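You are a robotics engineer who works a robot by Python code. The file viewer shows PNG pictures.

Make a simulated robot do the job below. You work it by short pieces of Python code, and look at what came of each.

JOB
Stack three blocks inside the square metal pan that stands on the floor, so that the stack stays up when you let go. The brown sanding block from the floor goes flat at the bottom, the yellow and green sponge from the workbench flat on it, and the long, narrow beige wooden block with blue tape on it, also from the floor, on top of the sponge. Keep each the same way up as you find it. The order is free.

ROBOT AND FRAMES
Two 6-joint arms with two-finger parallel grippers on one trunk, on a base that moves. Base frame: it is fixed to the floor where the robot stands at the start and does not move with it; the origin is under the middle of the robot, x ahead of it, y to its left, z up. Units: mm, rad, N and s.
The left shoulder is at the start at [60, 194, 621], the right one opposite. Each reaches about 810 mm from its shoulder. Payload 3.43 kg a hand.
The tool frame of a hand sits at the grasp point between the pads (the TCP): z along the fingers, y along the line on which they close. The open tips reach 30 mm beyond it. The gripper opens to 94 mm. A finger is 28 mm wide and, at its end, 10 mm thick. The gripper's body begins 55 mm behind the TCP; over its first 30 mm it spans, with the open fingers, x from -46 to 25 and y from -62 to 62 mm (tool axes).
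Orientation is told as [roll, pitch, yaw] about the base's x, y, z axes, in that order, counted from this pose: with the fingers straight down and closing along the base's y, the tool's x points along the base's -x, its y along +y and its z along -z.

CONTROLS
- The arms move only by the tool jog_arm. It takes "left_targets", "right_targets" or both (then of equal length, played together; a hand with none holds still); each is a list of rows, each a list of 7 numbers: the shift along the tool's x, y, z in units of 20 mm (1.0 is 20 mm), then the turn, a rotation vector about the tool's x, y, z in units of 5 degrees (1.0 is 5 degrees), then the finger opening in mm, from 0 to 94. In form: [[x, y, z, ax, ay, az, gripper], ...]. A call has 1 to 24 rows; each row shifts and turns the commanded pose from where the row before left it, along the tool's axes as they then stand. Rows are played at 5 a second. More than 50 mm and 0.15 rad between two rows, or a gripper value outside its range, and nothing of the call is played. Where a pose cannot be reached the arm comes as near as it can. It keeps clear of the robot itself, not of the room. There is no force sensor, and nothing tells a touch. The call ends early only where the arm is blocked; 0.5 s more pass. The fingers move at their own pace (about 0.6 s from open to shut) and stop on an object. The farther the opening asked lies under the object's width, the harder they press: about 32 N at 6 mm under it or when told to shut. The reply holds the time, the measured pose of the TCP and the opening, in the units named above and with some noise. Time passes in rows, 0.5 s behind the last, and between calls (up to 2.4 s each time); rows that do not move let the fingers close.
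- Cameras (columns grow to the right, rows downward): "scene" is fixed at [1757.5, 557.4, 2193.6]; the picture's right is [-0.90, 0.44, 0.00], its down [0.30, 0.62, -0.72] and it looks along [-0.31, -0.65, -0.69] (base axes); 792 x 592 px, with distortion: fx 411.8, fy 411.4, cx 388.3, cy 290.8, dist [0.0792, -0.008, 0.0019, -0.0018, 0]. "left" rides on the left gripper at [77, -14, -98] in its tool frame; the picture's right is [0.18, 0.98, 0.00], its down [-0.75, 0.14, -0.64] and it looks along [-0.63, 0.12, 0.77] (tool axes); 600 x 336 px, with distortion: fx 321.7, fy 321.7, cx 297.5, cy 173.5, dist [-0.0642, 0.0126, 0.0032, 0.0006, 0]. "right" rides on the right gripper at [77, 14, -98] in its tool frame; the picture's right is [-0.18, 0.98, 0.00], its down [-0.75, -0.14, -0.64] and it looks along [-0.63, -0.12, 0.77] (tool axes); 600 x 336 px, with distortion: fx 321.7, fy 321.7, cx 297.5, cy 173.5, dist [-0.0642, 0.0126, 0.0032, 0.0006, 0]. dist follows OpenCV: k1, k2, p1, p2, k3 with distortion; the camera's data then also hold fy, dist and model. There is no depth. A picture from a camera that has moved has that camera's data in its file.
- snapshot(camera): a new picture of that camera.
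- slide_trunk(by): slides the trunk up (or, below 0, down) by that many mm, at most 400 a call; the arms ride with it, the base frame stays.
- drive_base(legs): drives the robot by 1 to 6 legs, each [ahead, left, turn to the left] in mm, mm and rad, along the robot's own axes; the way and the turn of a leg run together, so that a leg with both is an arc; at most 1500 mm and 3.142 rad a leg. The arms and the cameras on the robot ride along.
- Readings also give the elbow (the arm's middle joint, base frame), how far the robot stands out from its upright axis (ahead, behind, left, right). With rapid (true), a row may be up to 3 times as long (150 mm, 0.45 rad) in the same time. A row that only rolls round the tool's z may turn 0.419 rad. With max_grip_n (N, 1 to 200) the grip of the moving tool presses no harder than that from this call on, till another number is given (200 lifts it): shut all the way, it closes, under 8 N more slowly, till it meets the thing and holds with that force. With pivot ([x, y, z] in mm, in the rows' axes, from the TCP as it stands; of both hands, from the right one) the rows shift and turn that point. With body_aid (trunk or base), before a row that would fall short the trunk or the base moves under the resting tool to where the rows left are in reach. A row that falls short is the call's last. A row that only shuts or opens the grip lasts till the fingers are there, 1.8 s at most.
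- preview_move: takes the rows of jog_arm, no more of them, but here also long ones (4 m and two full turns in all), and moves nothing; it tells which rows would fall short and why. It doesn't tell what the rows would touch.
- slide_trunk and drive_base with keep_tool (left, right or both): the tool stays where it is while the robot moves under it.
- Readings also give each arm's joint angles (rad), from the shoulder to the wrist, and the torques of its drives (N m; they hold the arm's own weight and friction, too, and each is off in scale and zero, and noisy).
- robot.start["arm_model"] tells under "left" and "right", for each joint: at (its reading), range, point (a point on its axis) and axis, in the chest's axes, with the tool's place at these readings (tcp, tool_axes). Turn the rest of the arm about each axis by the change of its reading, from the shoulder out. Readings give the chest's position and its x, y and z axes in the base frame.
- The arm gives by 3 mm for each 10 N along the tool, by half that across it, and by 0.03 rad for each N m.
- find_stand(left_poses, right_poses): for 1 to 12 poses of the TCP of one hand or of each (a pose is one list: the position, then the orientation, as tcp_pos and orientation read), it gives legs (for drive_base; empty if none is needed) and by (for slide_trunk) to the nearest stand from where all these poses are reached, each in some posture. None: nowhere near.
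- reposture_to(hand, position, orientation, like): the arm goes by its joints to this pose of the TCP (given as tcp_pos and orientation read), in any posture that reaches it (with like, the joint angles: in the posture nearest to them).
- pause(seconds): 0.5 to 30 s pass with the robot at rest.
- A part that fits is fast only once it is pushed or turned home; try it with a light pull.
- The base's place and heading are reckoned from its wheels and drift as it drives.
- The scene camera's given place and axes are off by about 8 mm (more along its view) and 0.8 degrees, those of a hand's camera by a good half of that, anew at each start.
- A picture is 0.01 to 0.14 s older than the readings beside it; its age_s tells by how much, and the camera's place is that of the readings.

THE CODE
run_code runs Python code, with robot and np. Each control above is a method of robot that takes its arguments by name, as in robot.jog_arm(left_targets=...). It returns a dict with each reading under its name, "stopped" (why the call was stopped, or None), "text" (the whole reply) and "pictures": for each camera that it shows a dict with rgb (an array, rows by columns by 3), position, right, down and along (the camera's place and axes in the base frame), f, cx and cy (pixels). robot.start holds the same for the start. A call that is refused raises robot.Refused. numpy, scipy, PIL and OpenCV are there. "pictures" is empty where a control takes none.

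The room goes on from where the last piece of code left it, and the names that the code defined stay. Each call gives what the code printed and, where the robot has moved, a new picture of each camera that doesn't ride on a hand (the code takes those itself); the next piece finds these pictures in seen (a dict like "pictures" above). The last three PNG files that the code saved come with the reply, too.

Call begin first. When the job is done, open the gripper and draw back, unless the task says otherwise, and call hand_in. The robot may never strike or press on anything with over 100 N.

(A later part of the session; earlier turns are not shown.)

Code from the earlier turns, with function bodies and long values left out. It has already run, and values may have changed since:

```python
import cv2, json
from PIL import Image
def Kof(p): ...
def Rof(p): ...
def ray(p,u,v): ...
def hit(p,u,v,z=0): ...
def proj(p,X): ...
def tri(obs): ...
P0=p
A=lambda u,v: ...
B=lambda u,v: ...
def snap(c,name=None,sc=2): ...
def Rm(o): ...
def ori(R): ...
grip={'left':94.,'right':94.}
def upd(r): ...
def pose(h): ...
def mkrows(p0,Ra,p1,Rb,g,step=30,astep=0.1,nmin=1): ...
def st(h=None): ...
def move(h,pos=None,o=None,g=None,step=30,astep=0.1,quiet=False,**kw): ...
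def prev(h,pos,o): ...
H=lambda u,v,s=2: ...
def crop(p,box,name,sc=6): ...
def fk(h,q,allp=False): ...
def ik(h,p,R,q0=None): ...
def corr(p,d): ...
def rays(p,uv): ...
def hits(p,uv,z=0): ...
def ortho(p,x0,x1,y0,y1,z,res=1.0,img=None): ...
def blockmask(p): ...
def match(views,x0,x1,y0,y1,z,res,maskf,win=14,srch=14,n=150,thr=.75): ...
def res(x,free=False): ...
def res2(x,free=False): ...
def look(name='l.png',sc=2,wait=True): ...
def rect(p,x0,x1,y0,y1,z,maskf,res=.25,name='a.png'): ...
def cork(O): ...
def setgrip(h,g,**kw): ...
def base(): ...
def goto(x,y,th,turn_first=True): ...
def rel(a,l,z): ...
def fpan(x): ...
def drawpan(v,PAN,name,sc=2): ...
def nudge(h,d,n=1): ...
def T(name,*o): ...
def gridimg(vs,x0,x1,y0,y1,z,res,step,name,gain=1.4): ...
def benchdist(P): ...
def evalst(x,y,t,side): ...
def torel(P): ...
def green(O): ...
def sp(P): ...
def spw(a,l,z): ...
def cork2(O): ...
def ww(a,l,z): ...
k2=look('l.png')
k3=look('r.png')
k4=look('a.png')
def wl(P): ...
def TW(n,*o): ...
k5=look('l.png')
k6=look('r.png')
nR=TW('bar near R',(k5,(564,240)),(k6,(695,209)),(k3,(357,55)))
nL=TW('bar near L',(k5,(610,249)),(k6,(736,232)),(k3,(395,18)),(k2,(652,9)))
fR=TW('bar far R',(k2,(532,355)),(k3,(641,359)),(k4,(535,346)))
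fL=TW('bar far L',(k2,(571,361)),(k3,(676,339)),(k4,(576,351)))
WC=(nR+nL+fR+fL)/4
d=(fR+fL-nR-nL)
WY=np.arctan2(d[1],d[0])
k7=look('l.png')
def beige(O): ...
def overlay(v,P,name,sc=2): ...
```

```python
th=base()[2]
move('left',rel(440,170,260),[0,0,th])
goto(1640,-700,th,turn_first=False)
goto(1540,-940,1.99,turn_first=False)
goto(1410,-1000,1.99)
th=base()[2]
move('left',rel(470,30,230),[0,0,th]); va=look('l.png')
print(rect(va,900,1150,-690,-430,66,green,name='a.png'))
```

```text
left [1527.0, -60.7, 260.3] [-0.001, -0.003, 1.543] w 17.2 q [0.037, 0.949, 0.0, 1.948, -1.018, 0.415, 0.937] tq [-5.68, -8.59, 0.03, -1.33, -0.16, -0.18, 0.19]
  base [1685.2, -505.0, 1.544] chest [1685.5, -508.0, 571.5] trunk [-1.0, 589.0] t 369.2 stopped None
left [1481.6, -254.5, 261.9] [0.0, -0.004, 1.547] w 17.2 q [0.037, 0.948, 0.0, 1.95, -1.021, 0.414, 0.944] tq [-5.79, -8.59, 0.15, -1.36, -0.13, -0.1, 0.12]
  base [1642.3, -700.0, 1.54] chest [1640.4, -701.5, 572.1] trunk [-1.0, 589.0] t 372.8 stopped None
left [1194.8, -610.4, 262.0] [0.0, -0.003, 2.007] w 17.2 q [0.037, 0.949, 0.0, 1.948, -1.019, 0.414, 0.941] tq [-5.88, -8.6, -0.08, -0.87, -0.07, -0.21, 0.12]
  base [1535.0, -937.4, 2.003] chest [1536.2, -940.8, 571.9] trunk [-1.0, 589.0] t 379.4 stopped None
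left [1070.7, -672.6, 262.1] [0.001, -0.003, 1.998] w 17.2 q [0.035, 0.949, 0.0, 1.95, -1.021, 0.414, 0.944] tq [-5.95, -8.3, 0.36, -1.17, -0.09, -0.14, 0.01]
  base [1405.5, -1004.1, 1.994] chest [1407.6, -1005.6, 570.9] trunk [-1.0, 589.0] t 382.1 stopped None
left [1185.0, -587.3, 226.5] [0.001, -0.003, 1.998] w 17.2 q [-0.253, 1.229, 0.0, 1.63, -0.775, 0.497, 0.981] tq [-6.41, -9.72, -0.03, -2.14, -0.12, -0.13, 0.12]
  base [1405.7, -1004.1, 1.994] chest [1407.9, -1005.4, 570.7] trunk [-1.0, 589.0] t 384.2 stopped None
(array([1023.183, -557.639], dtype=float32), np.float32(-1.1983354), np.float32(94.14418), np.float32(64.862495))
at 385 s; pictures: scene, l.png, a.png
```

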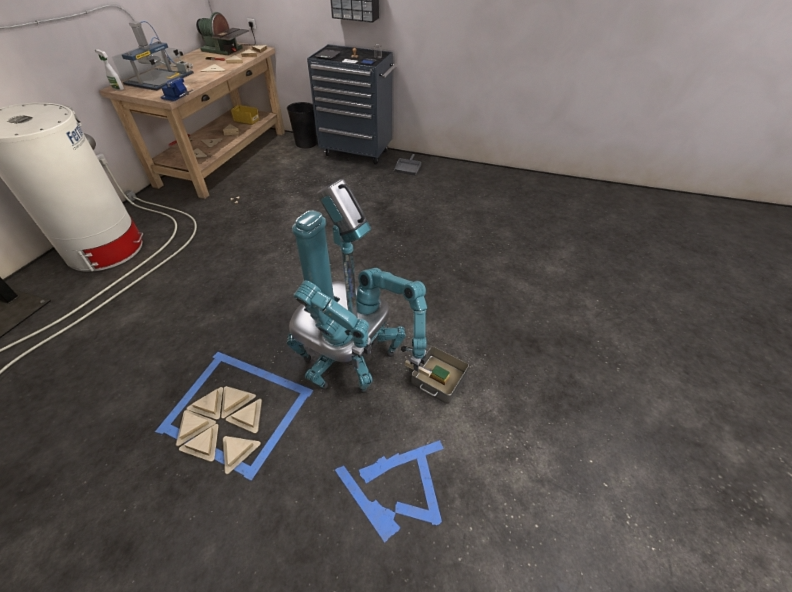

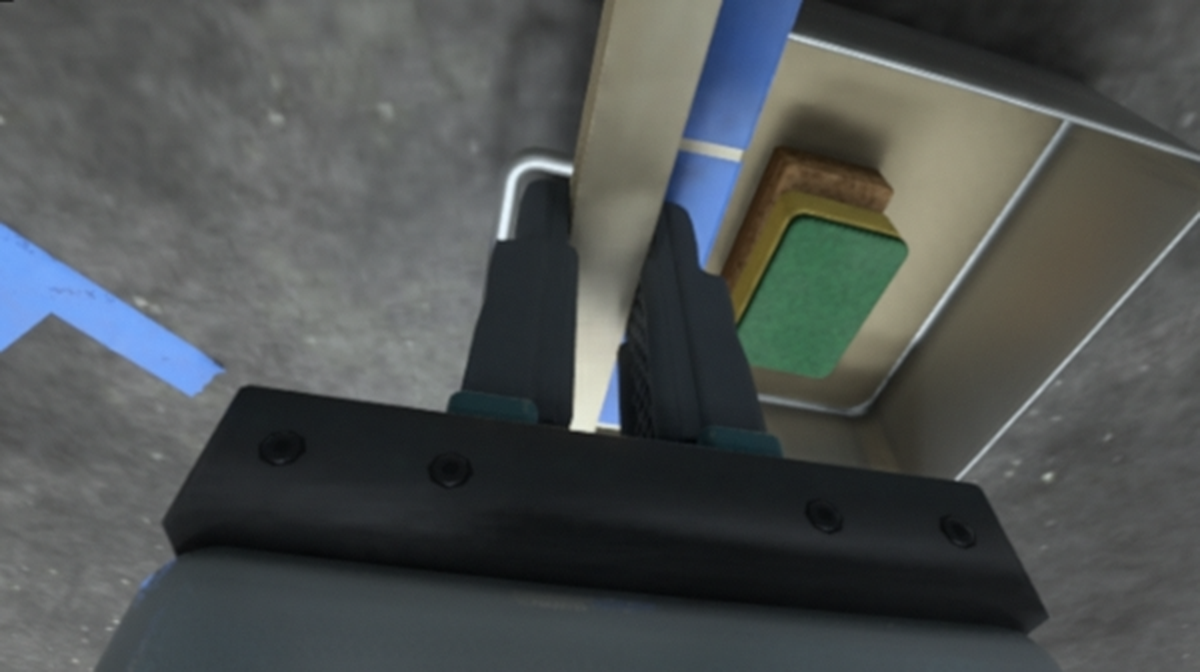

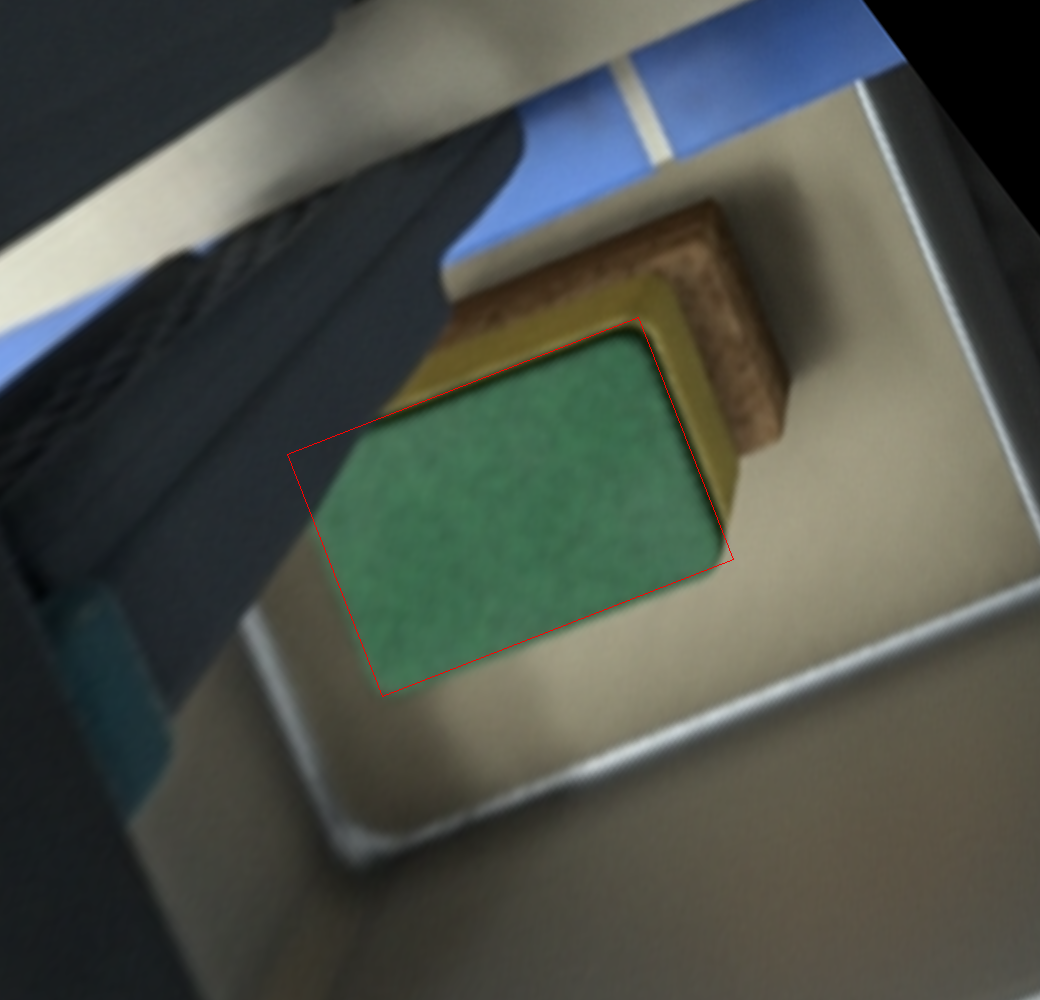

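```python
d=torel([1023,-557.6,0])-[478,160,0];print(d)
upd(robot.drive_base(legs=[[float(d[0]),float(d[1]),0]]));st('left')
th=base()[2]
move('left',rel(430,55,200),[0,0,th]); va=look('l.png')
move('left',rel(410,255,200),[0,0,th]); vb=look('r.png')
for z in (63,65,67):
    ra=rect(va,930,1120,-660,-460,z,green,name='a.png');rb=rect(vb,930,1120,-660,-460,z,green,name='b.png');print(z,ra,rb)
Image.fromarray(np.hstack([np.array(Image.open('a.png')),np.array(Image.open('b.png'))])).save('a.png')
import os;os.remove('b.png')
```

```text
[86.277  5.567  0.   ]
left [1145.3, -514.0, 226.3] [0.0, -0.005, 1.994] w 17.2 q [-0.251, 1.229, 0.0, 1.632, -0.778, 0.496, 0.981] tq [-6.56, -9.78, 0.44, -1.86, -0.13, -0.12, 0.08]
  base [1365.4, -933.4, 1.993] chest [1366.4, -931.4, 570.8] trunk [-1.0, 589.0] t 387.1 stopped None
left [1140.6, -562.5, 199.9] [-0.005, -0.001, 1.995] w 17.2 q [-0.192, 1.229, 0.0, 1.813, -1.126, 0.377, 1.304] tq [-6.31, -8.65, 0.27, -0.85, -0.14, -0.1, 0.11]
  base [1365.5, -933.4, 1.993] chest [1366.4, -931.3, 570.8] trunk [-1.0, 589.0] t 388.0 stopped None
left [962.5, -664.6, 203.7] [0.003, -0.002, 1.994] w 17.2 q [0.323, 1.002, 0.0, 1.979, -1.452, 0.337, 1.103] tq [-5.94, -8.48, 0.13, -0.33, -0.09, -0.04, 0.13]
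  base [1365.5, -933.4, 1.993] chest [1366.4, -931.4, 570.8] trunk [-1.0, 589.0] t 390.9 stopped None
63 (array([1020.638, -556.752], dtype=float32), np.float32(-1.201585), np.float32(94.81827), np.float32(64.74865)) (array([1021.124, -558.78 ], dtype=float32), np.float32(-1.2022616), np.float32(95.74575), np.float32(64.01246))
65 (array([1021.952, -557.374], dtype=float32), np.float32(-1.2036228), np.float32(93.99866), np.float32(64.36497)) (array([1021.046, -560.163], dtype=float32), np.float32(-1.2031479), np.float32(94.963806), np.float32(63.464226))
67 (array([1023.257, -557.968], dtype=float32), np.float32(-1.2036221), np.float32(93.20889), np.float32(63.68286)) (array([1020.934, -561.57 ], dtype=float32), np.float32(-1.202925), np.float32(94.24255), np.float32(62.976646))
at 391 s; pictures: scene, l.png, r.png, a.png
```

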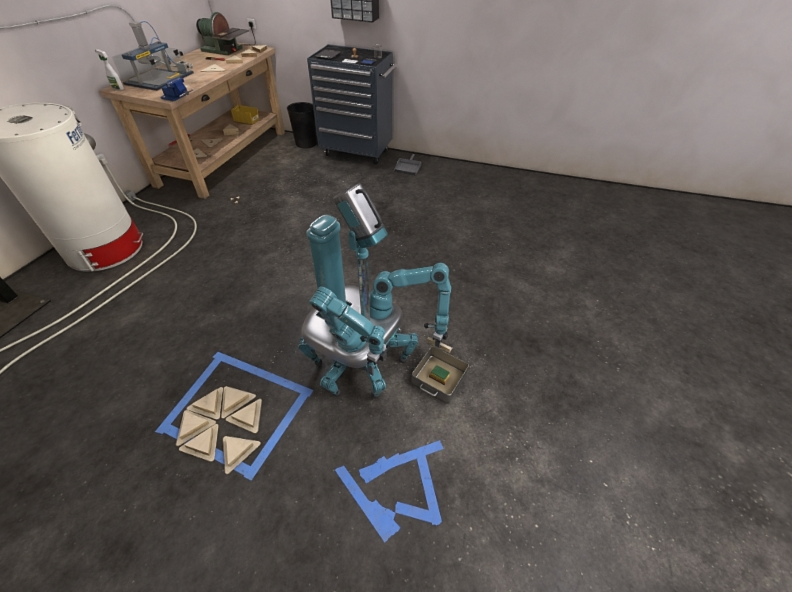

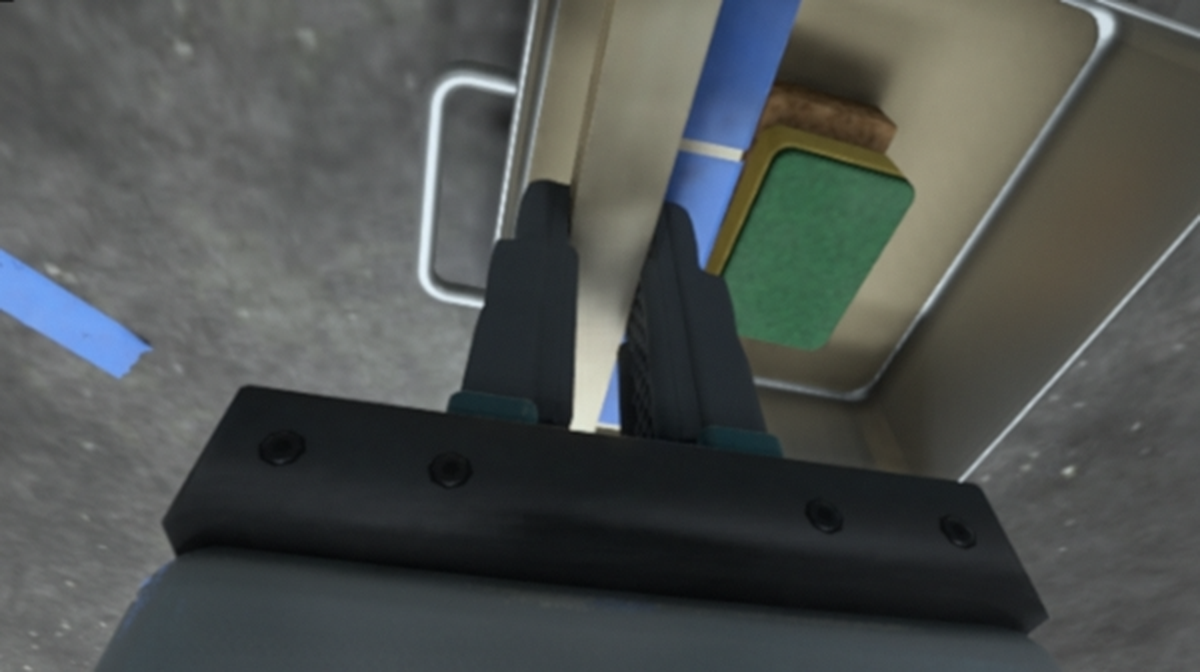

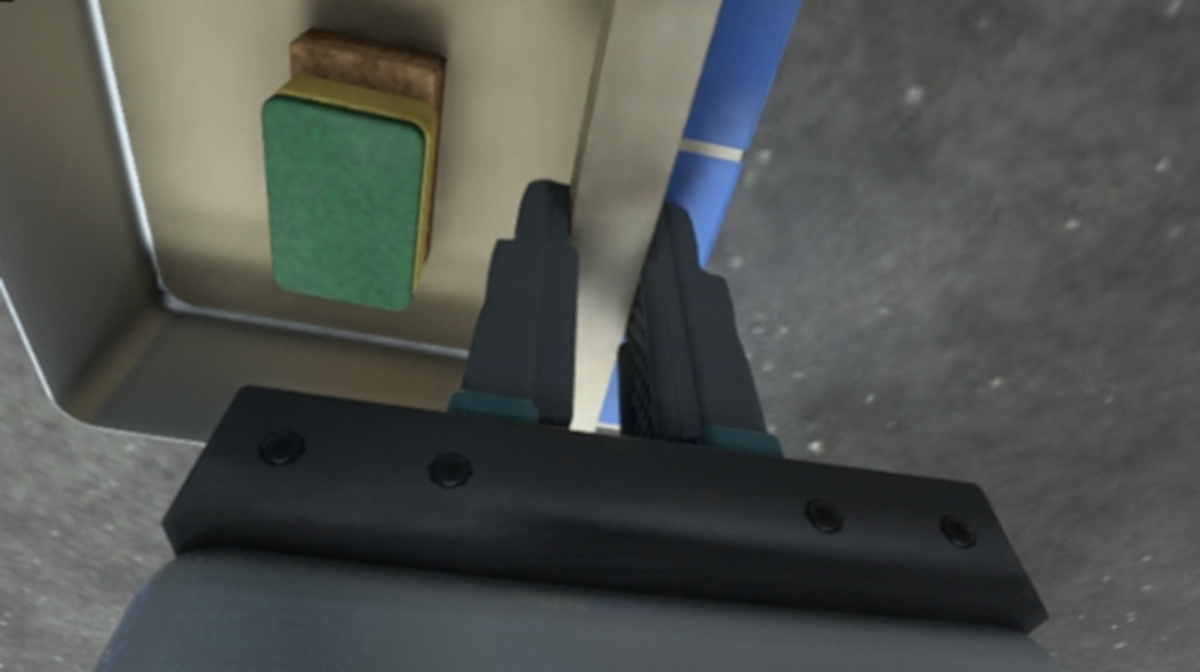

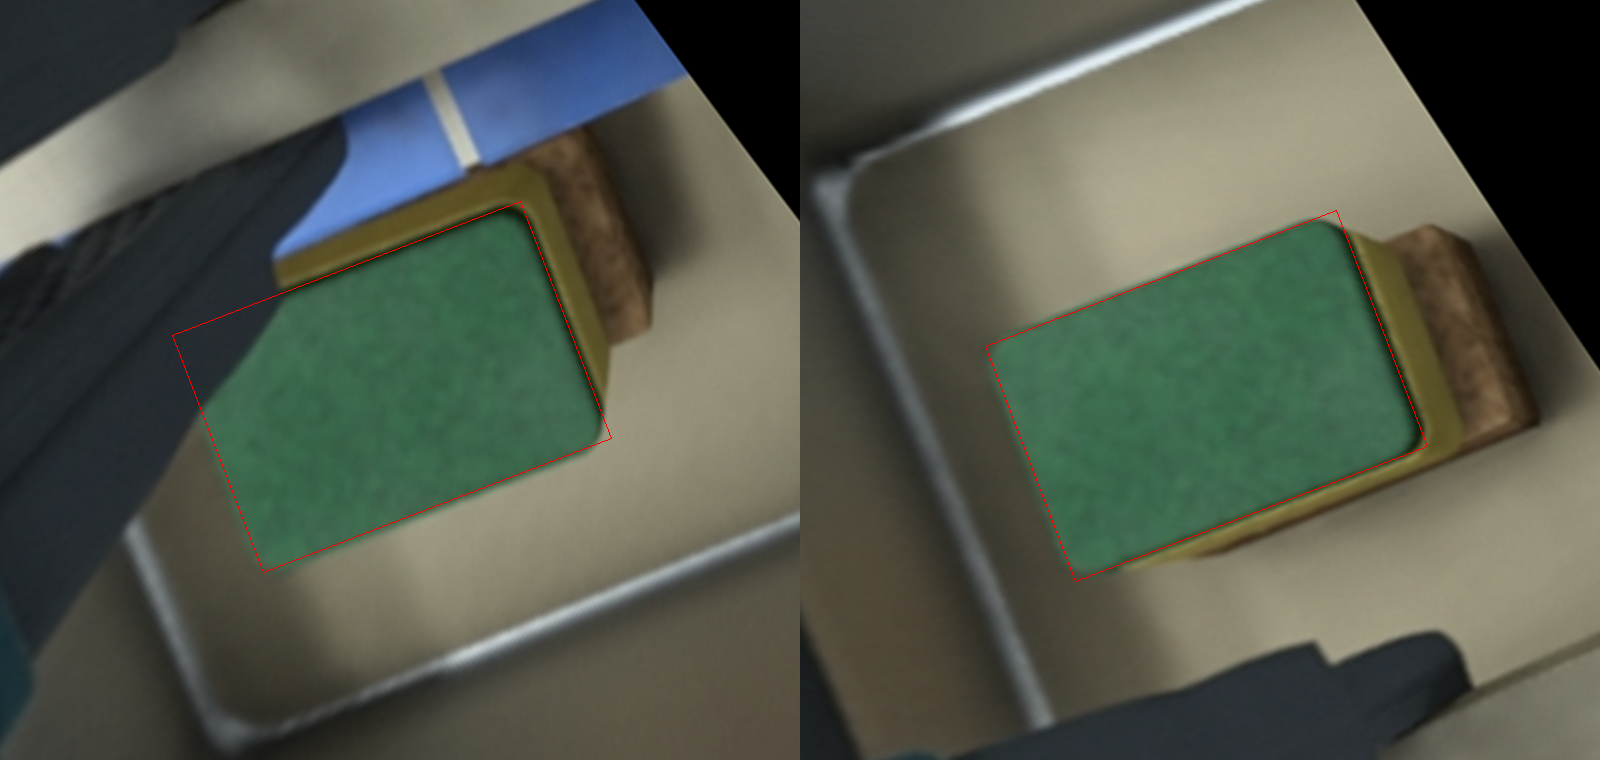

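```python
SC=np.array([1021.5,-558.8]);SYW=1.939
def sw(a,l,z): return np.array([*(SC+a*np.array([np.cos(SYW),np.sin(SYW)])+l*np.array([-np.sin(SYW),np.cos(SYW)])),z])
move('left',sw(-1.5,-6,195),[0,0,SYW])
move('left',sw(-1.5,-6,125),[0,0,SYW],step=12)
v=look('a.png')
move('left',sw(-1.5,-6,114),[0,0,SYW],step=4)
v=look('r.png')
move('left',sw(-1.5,-6,108),[0,0,SYW],step=2.5)
v=look('l.png')
```

```text
left [1029.4, -559.2, 195.2] [0.0, -0.002, 1.94] w 17.2 q [0.054, 1.187, 0.0, 1.684, -0.976, 0.426, 0.824] tq [-6.0, -10.01, 0.44, -1.1, -0.22, -0.18, 0.12]
  base [1365.5, -933.4, 1.993] chest [1366.4, -931.4, 570.8] trunk [-1.0, 589.0] t 393.0 stopped None
left [1026.5, -555.9, 124.9] [-0.003, 0.001, 1.937] w 17.2 q [0.117, 1.389, 0.0, 1.501, -1.049, 0.403, 0.834] tq [-7.44, -9.82, 0.26, -0.92, -0.18, -0.14, 0.16]
  base [1365.5, -933.4, 1.993] chest [1366.4, -931.4, 570.8] trunk [-1.0, 589.0] t 394.5 stopped None
left [1029.3, -560.2, 112.3] [-0.003, 0.001, 1.937] w 17.2 q [0.124, 1.424, 0.0, 1.477, -1.073, 0.396, 0.853] tq [-6.46, -9.39, 0.34, -1.16, -0.22, -0.19, 0.18]
  base [1365.5, -933.4, 1.993] chest [1366.4, -931.4, 570.8] trunk [-1.0, 589.0] t 396.1 stopped None
left [1026.5, -557.3, 108.7] [0.01, -0.001, 1.939] w 17.2 q [0.122, 1.435, 0.0, 1.459, -1.079, 0.407, 0.859] tq [-5.87, -8.64, -0.2, -0.81, -0.29, -0.03, 0.15]
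  base [1365.5, -933.4, 1.993] chest [1366.6, -931.5, 570.9] trunk [-1.0, 589.0] t 397.5 stopped None
at 398 s; pictures: scene, a.png, r.png, l.png
```

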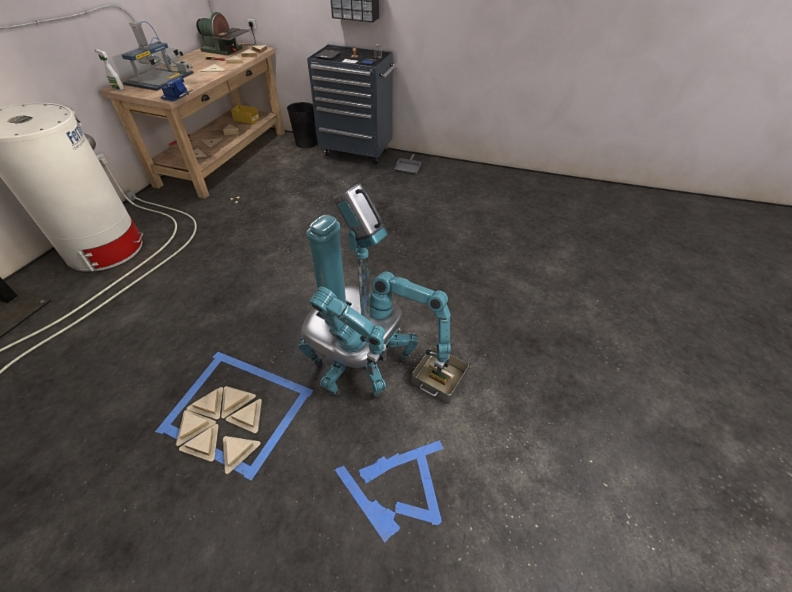

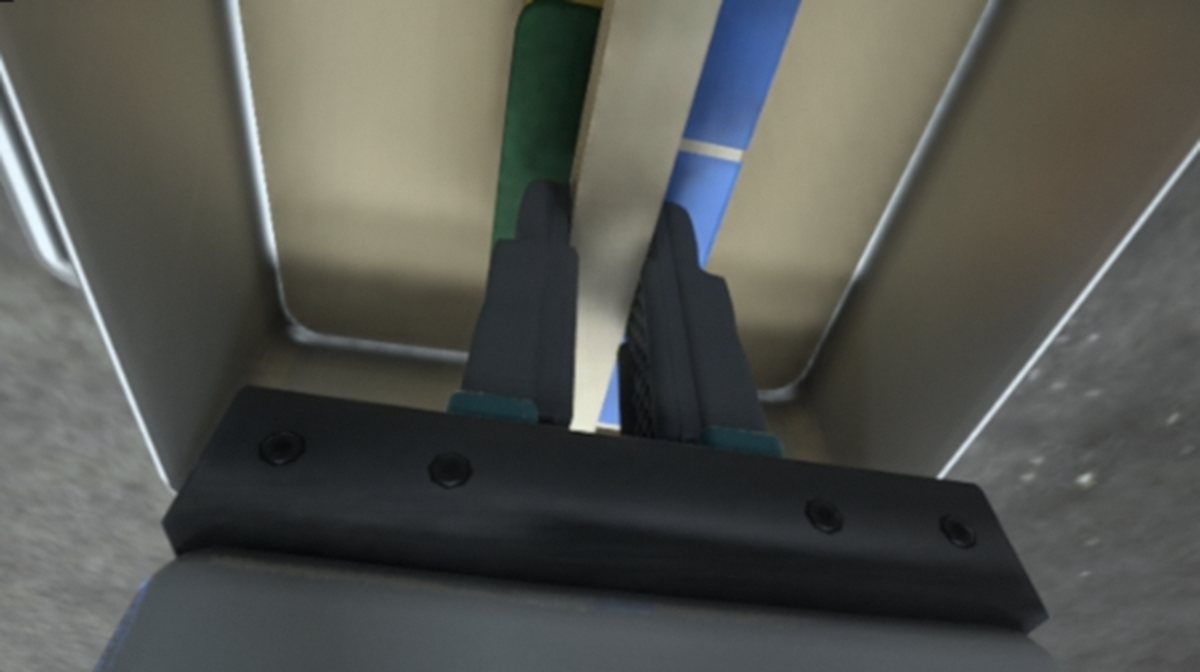

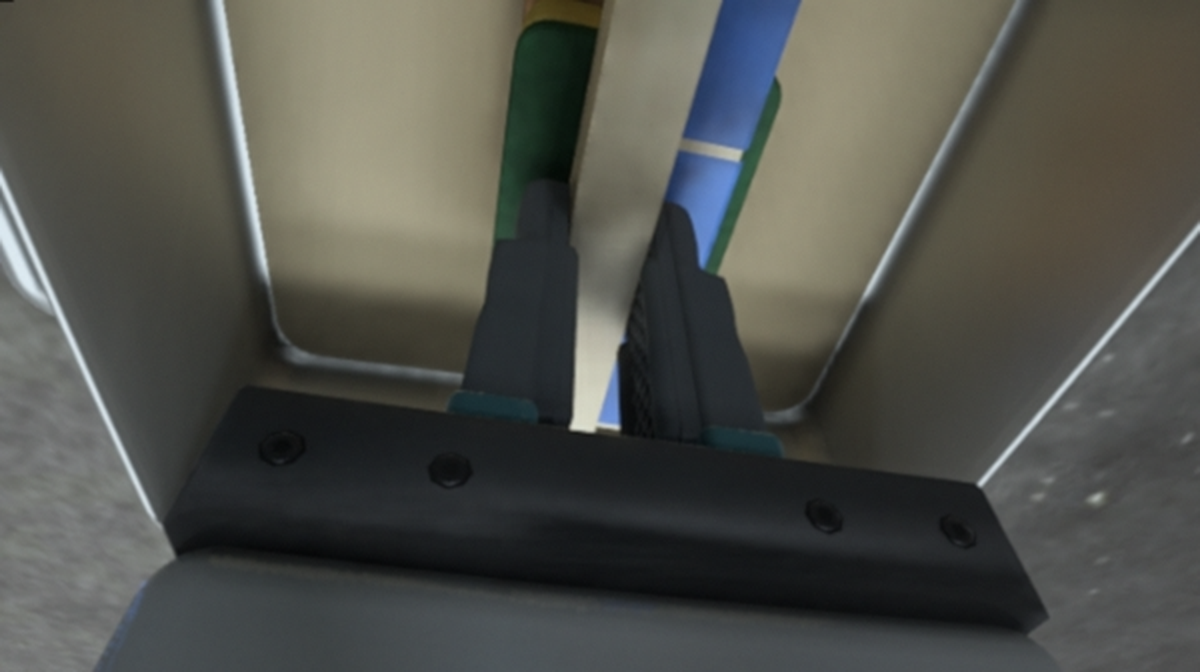

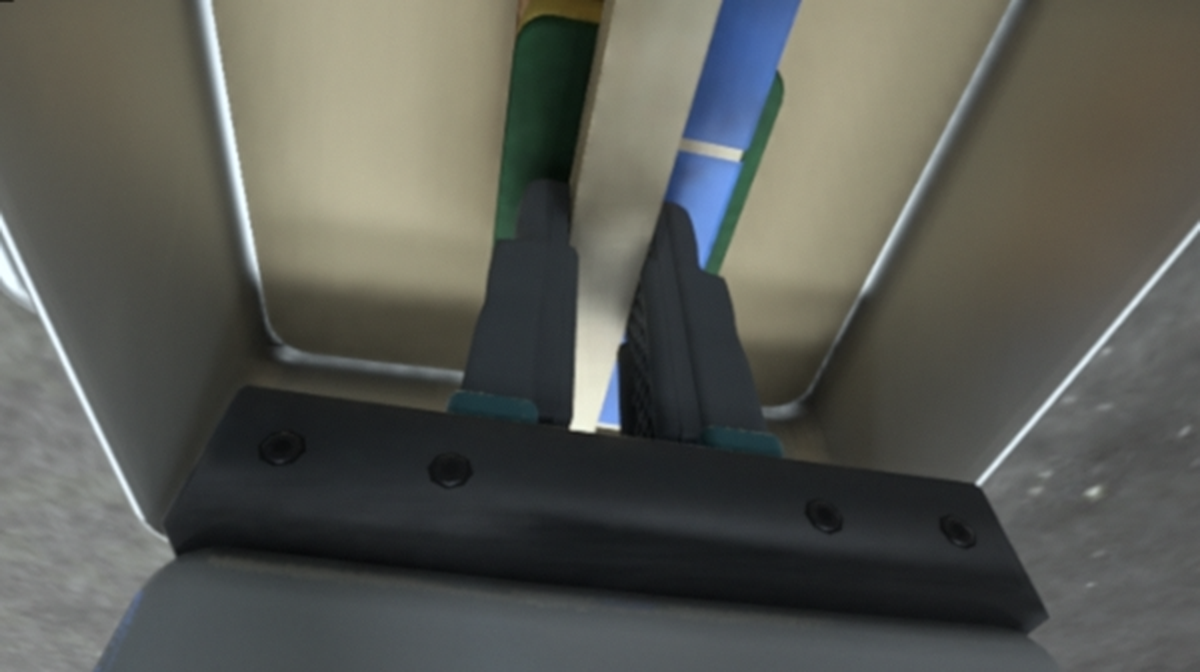

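```python
nudge('left',[0,0,-1.0])
v=look('r.png')
r=upd(robot.jog_arm(left_targets=[[0,0,0,0,0,0,g] for g in (20,23,27,32,40,50,56,56)]));grip['left']=56;st('left')
upd(robot.pause(seconds=1))
v=look('l.png')
```

```text
left [1026.2, -555.9, 108.1] [0.012, -0.003, 1.939] w 17.2 q [0.122, 1.436, 0.0, 1.454, -1.077, 0.408, 0.857] tq [-6.6, -8.53, 0.0, -0.6, -0.24, -0.27, 0.17]
  base [1365.5, -933.4, 1.993] chest [1366.5, -931.5, 570.8] trunk [-1.0, 589.0] t 398.7 stopped None
left [1026.5, -557.1, 107.7] [0.009, 0.0, 1.94] w 56.3 q [0.126, 1.442, 0.0, 1.45, -1.068, 0.408, 0.845] tq [-7.04, -9.54, 0.34, -0.96, -0.13, -0.14, 0.13]
  base [1365.5, -933.4, 1.993] chest [1366.4, -931.4, 570.8] trunk [-1.0, 589.0] t 401.2 stopped None
at 403 s; pictures: scene, r.png, l.png
```

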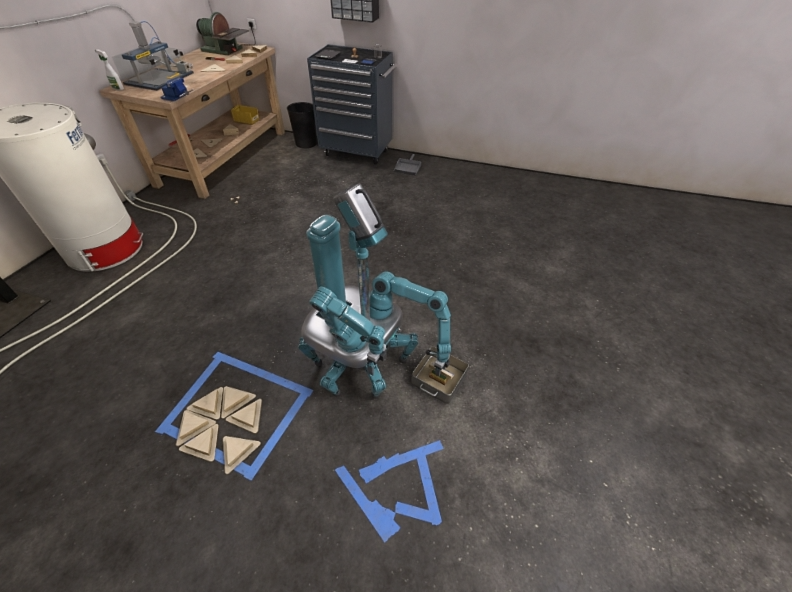

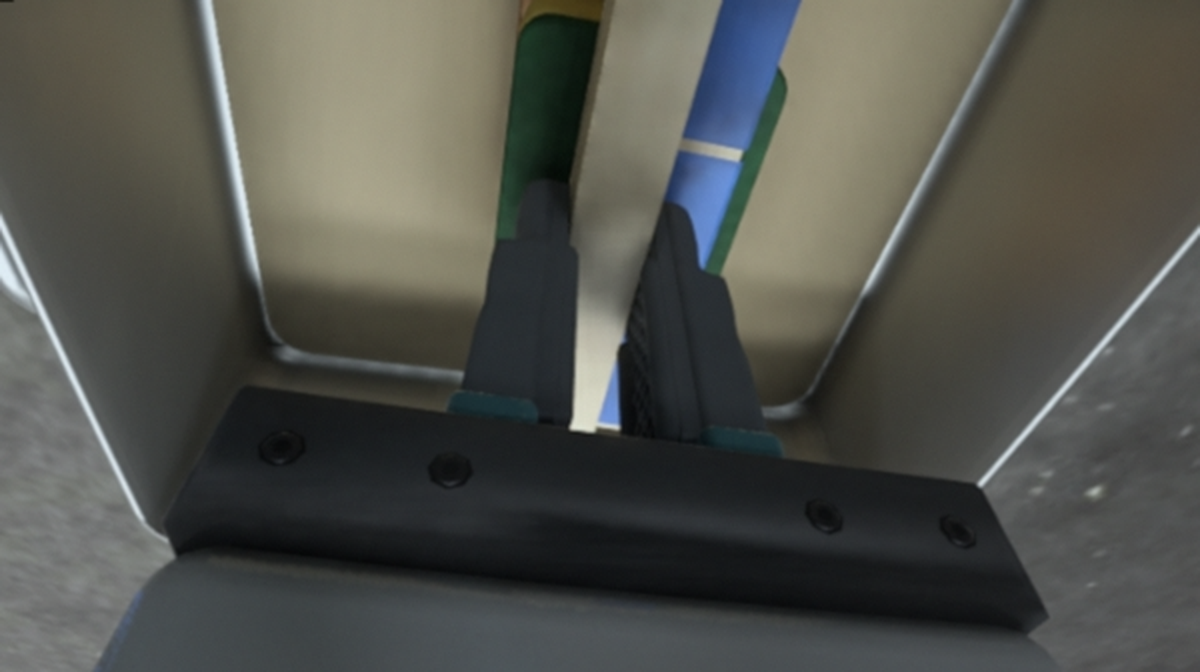

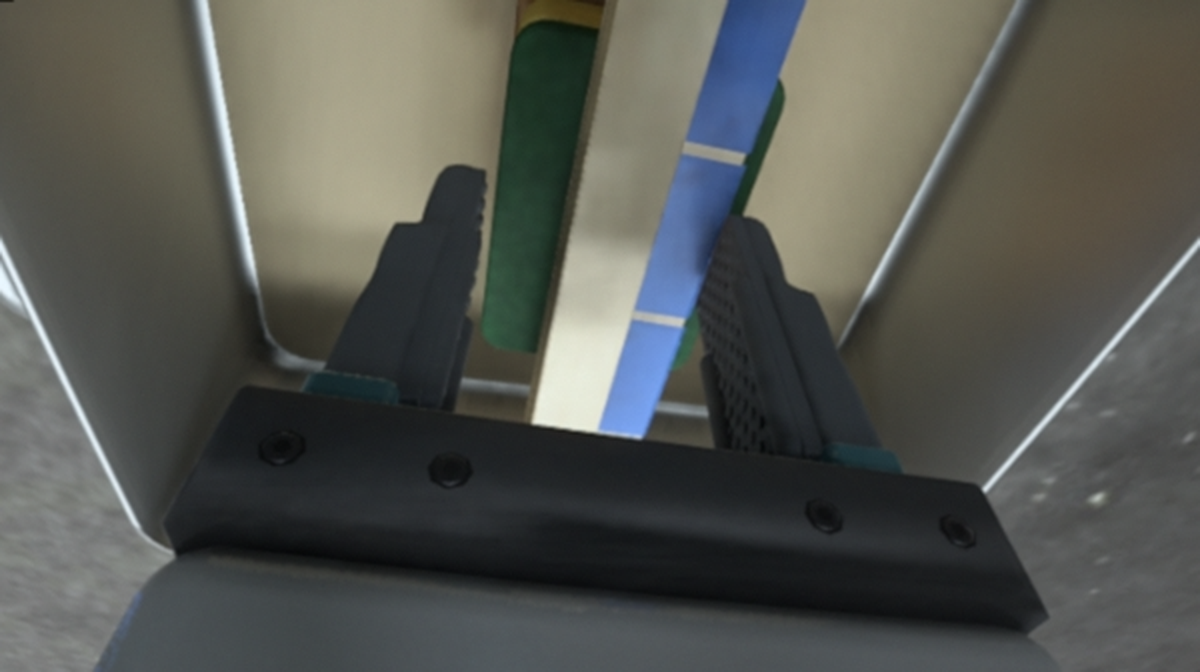

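```python
nudge('left',[0,0,80],8)
th=base()[2]
move('left',rel(400,160,230),[0,0,th],g=94); f1=look('a.png')
move('left',rel(400,50,220),[0.15,0,th]); f2=look('l.png')
move('left',rel(390,240,220),[-0.2,0,th]); f3=look('r.png')
```

```text
left [1026.9, -558.5, 186.7] [0.009, 0.0, 1.938] w 56.3 q [0.059, 1.21, 0.0, 1.658, -0.979, 0.435, 0.815] tq [-6.76, -9.21, 0.07, -1.37, -0.08, -0.05, 0.11]
  base [1365.5, -933.4, 1.993] chest [1366.4, -931.4, 570.8] trunk [-1.0, 589.0] t 404.7 stopped None
left [1055.8, -631.7, 230.5] [-0.002, -0.004, 1.996] w 94.0 q [0.049, 1.011, 0.0, 2.073, -1.468, 0.351, 1.412] tq [-6.44, -8.08, 0.18, -0.42, -0.14, -0.1, 0.12]
  base [1365.5, -933.4, 1.993] chest [1366.4, -931.4, 570.8] trunk [-1.0, 589.0] t 405.9 stopped None
left [1155.3, -589.1, 220.7] [0.15, 0.002, 1.989] w 94.0 q [-0.318, 1.206, 0.0, 1.895, -1.183, 0.515, 1.487] tq [-5.61, -9.17, -0.14, -0.74, -0.18, -0.04, 0.07]
  base [1365.4, -933.5, 1.993] chest [1366.3, -931.4, 570.8] trunk [-1.0, 589.0] t 407.7 stopped None
left [987.1, -678.5, 220.4] [-0.2, -0.004, 1.996] w 94.0 q [0.4, 0.934, 0.0, 2.059, -1.011, 0.161, 0.602] tq [-5.55, -7.99, 0.17, -0.23, -0.04, -0.19, 0.08]
  base [1365.5, -933.4, 1.993] chest [1366.4, -931.5, 570.8] trunk [-1.0, 589.0] t 410.2 stopped None
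at 411 s; pictures: scene, a.png, l.png, r.png
```

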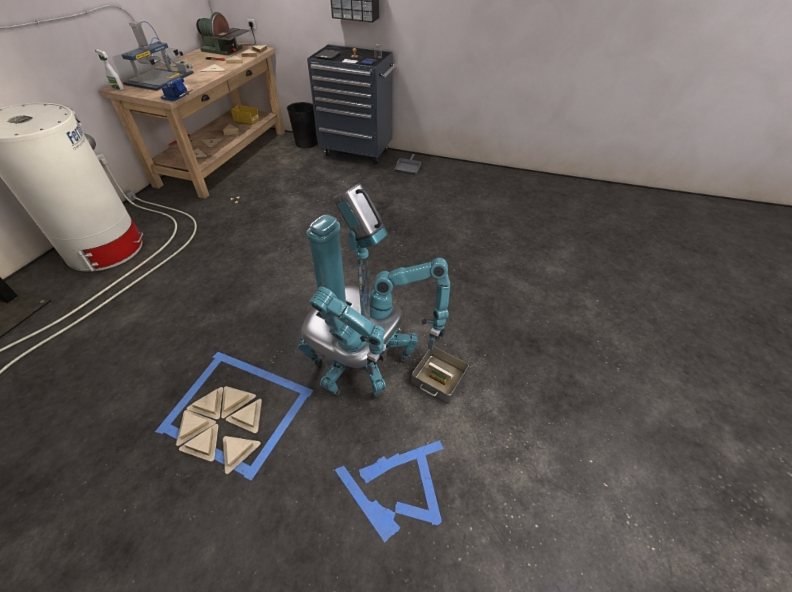

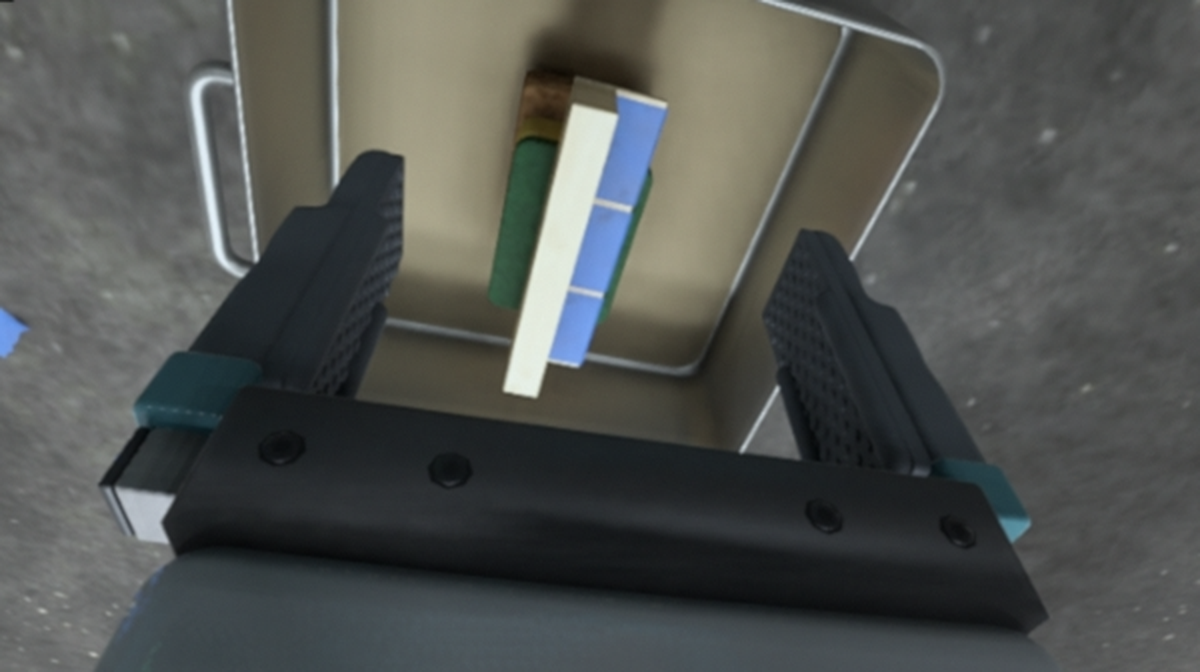

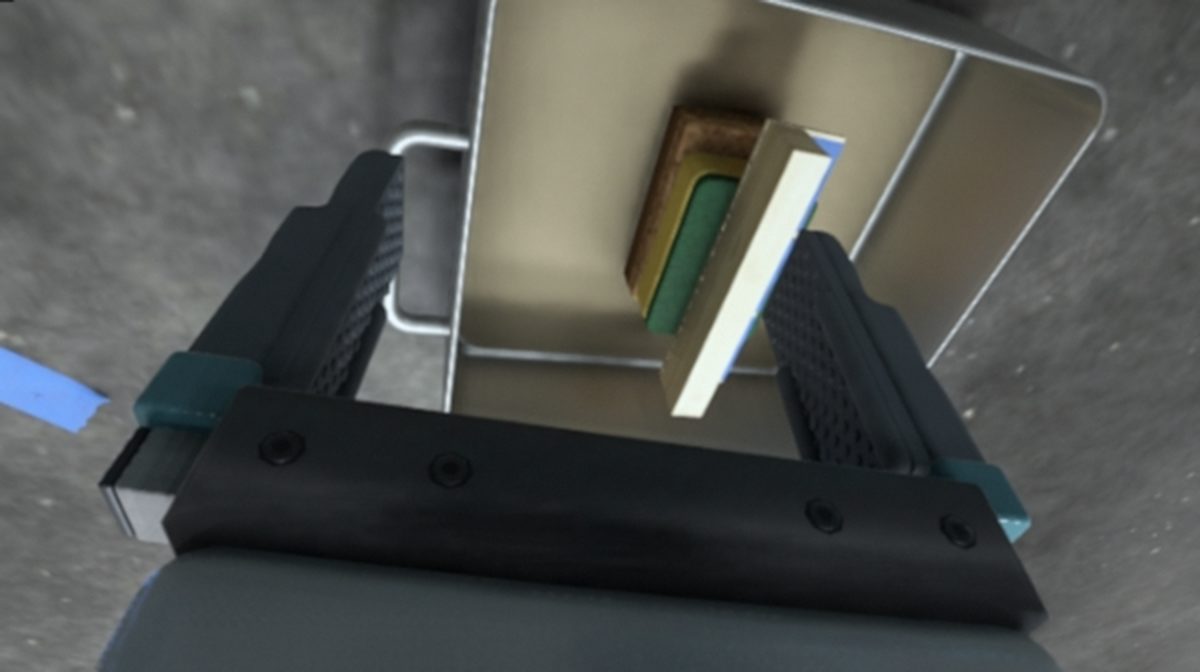

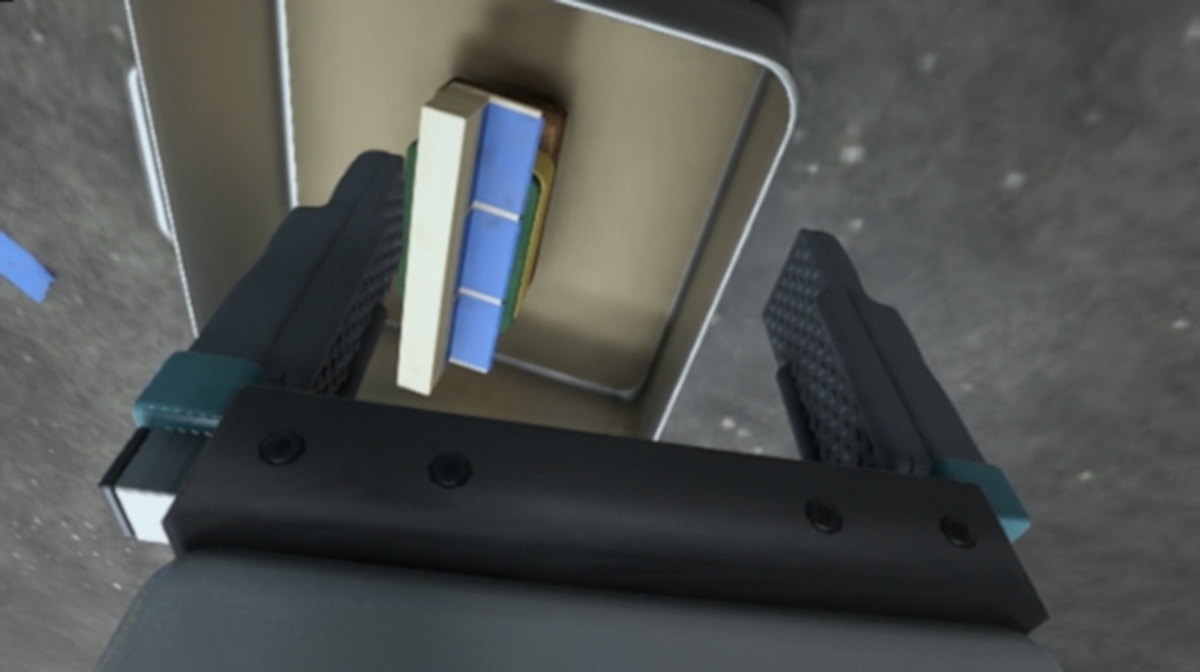

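```python
for n,o in dict(nR=((571,103),(792,150),(421,106)),nL=((617,113),(831,157),(465,119)),fR=((503,391),(671,415),(398,385)),fL=((538,398),(702,417),(429,395))).items():
    X,e=tri([(v,*H(*q)) for v,q in zip((f1,f2,f3),o)]);print(n,X.round(1))
upd(robot.pause(seconds=10));f4=look('l.png')
print('change',np.abs(cv2.GaussianBlur(f4['rgb'],(0,0),1.5).astype(int)-cv2.GaussianBlur(f3['rgb'],(0,0),1.5))[30:200,190:290].mean())
move('left',rel(380,200,430),[0,0,th])
upd(robot.drive_base(legs=[[-300,120,0]]));st()
upd(robot.pause(seconds=2))
sc=robot.snapshot(camera='scene')['pictures']['scene']
a=np.vstack([P0['rgb'][330:560,140:600],sc['rgb'][330:560,140:600]]);Image.fromarray(a).resize((1380,1380),Image.LANCZOS).save('a.png')
a=np.hstack([P0['rgb'][0:280,60:440],sc['rgb'][0:280,60:440]]);Image.fromarray(a).resize((1900,700),Image.LANCZOS).save('b.png')
```

```text
nR [1060.7 -624.1   96.8]
nL [1044.1 -631.    96.9]
fR [1005.6 -479.2   97.5]
fL [ 988.9 -486.5   98.4]
change 6.339294117647059
left [1026.2, -667.6, 426.2] [0.002, 0.002, 1.992] w 94.0 q [-0.042, 0.368, 0.0, 2.241, -0.613, 0.642, 0.557] tq [-4.93, -5.43, -0.03, -2.85, -0.1, -0.08, 0.13]
  base [1365.5, -933.4, 1.993] chest [1366.3, -931.3, 570.8] trunk [-1.0, 589.0] t 423.3 stopped None
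left [1045.1, -988.6, 428.6] [-0.001, 0.002, 1.985] w 94.0 q [-0.044, 0.368, 0.0, 2.243, -0.611, 0.641, 0.557] tq [-4.39, -5.75, -0.22, -2.92, -0.12, -0.16, 0.12]
right [1496.7, -876.2, 528.6] [-0.001, -0.002, 1.986] w 93.9 q [0.014, -0.113, 0.0, 2.349, -0.435, 0.948, 0.251] tq [-3.04, -4.32, 0.18, -4.89, 0.02, -0.18, -0.01]
  base [1382.2, -1256.3, 1.988] chest [1383.0, -1254.4, 571.8] trunk [-1.0, 589.0] t 428.2 stopped None
at 430 s; pictures: scene, l.png, a.png, b.png
```

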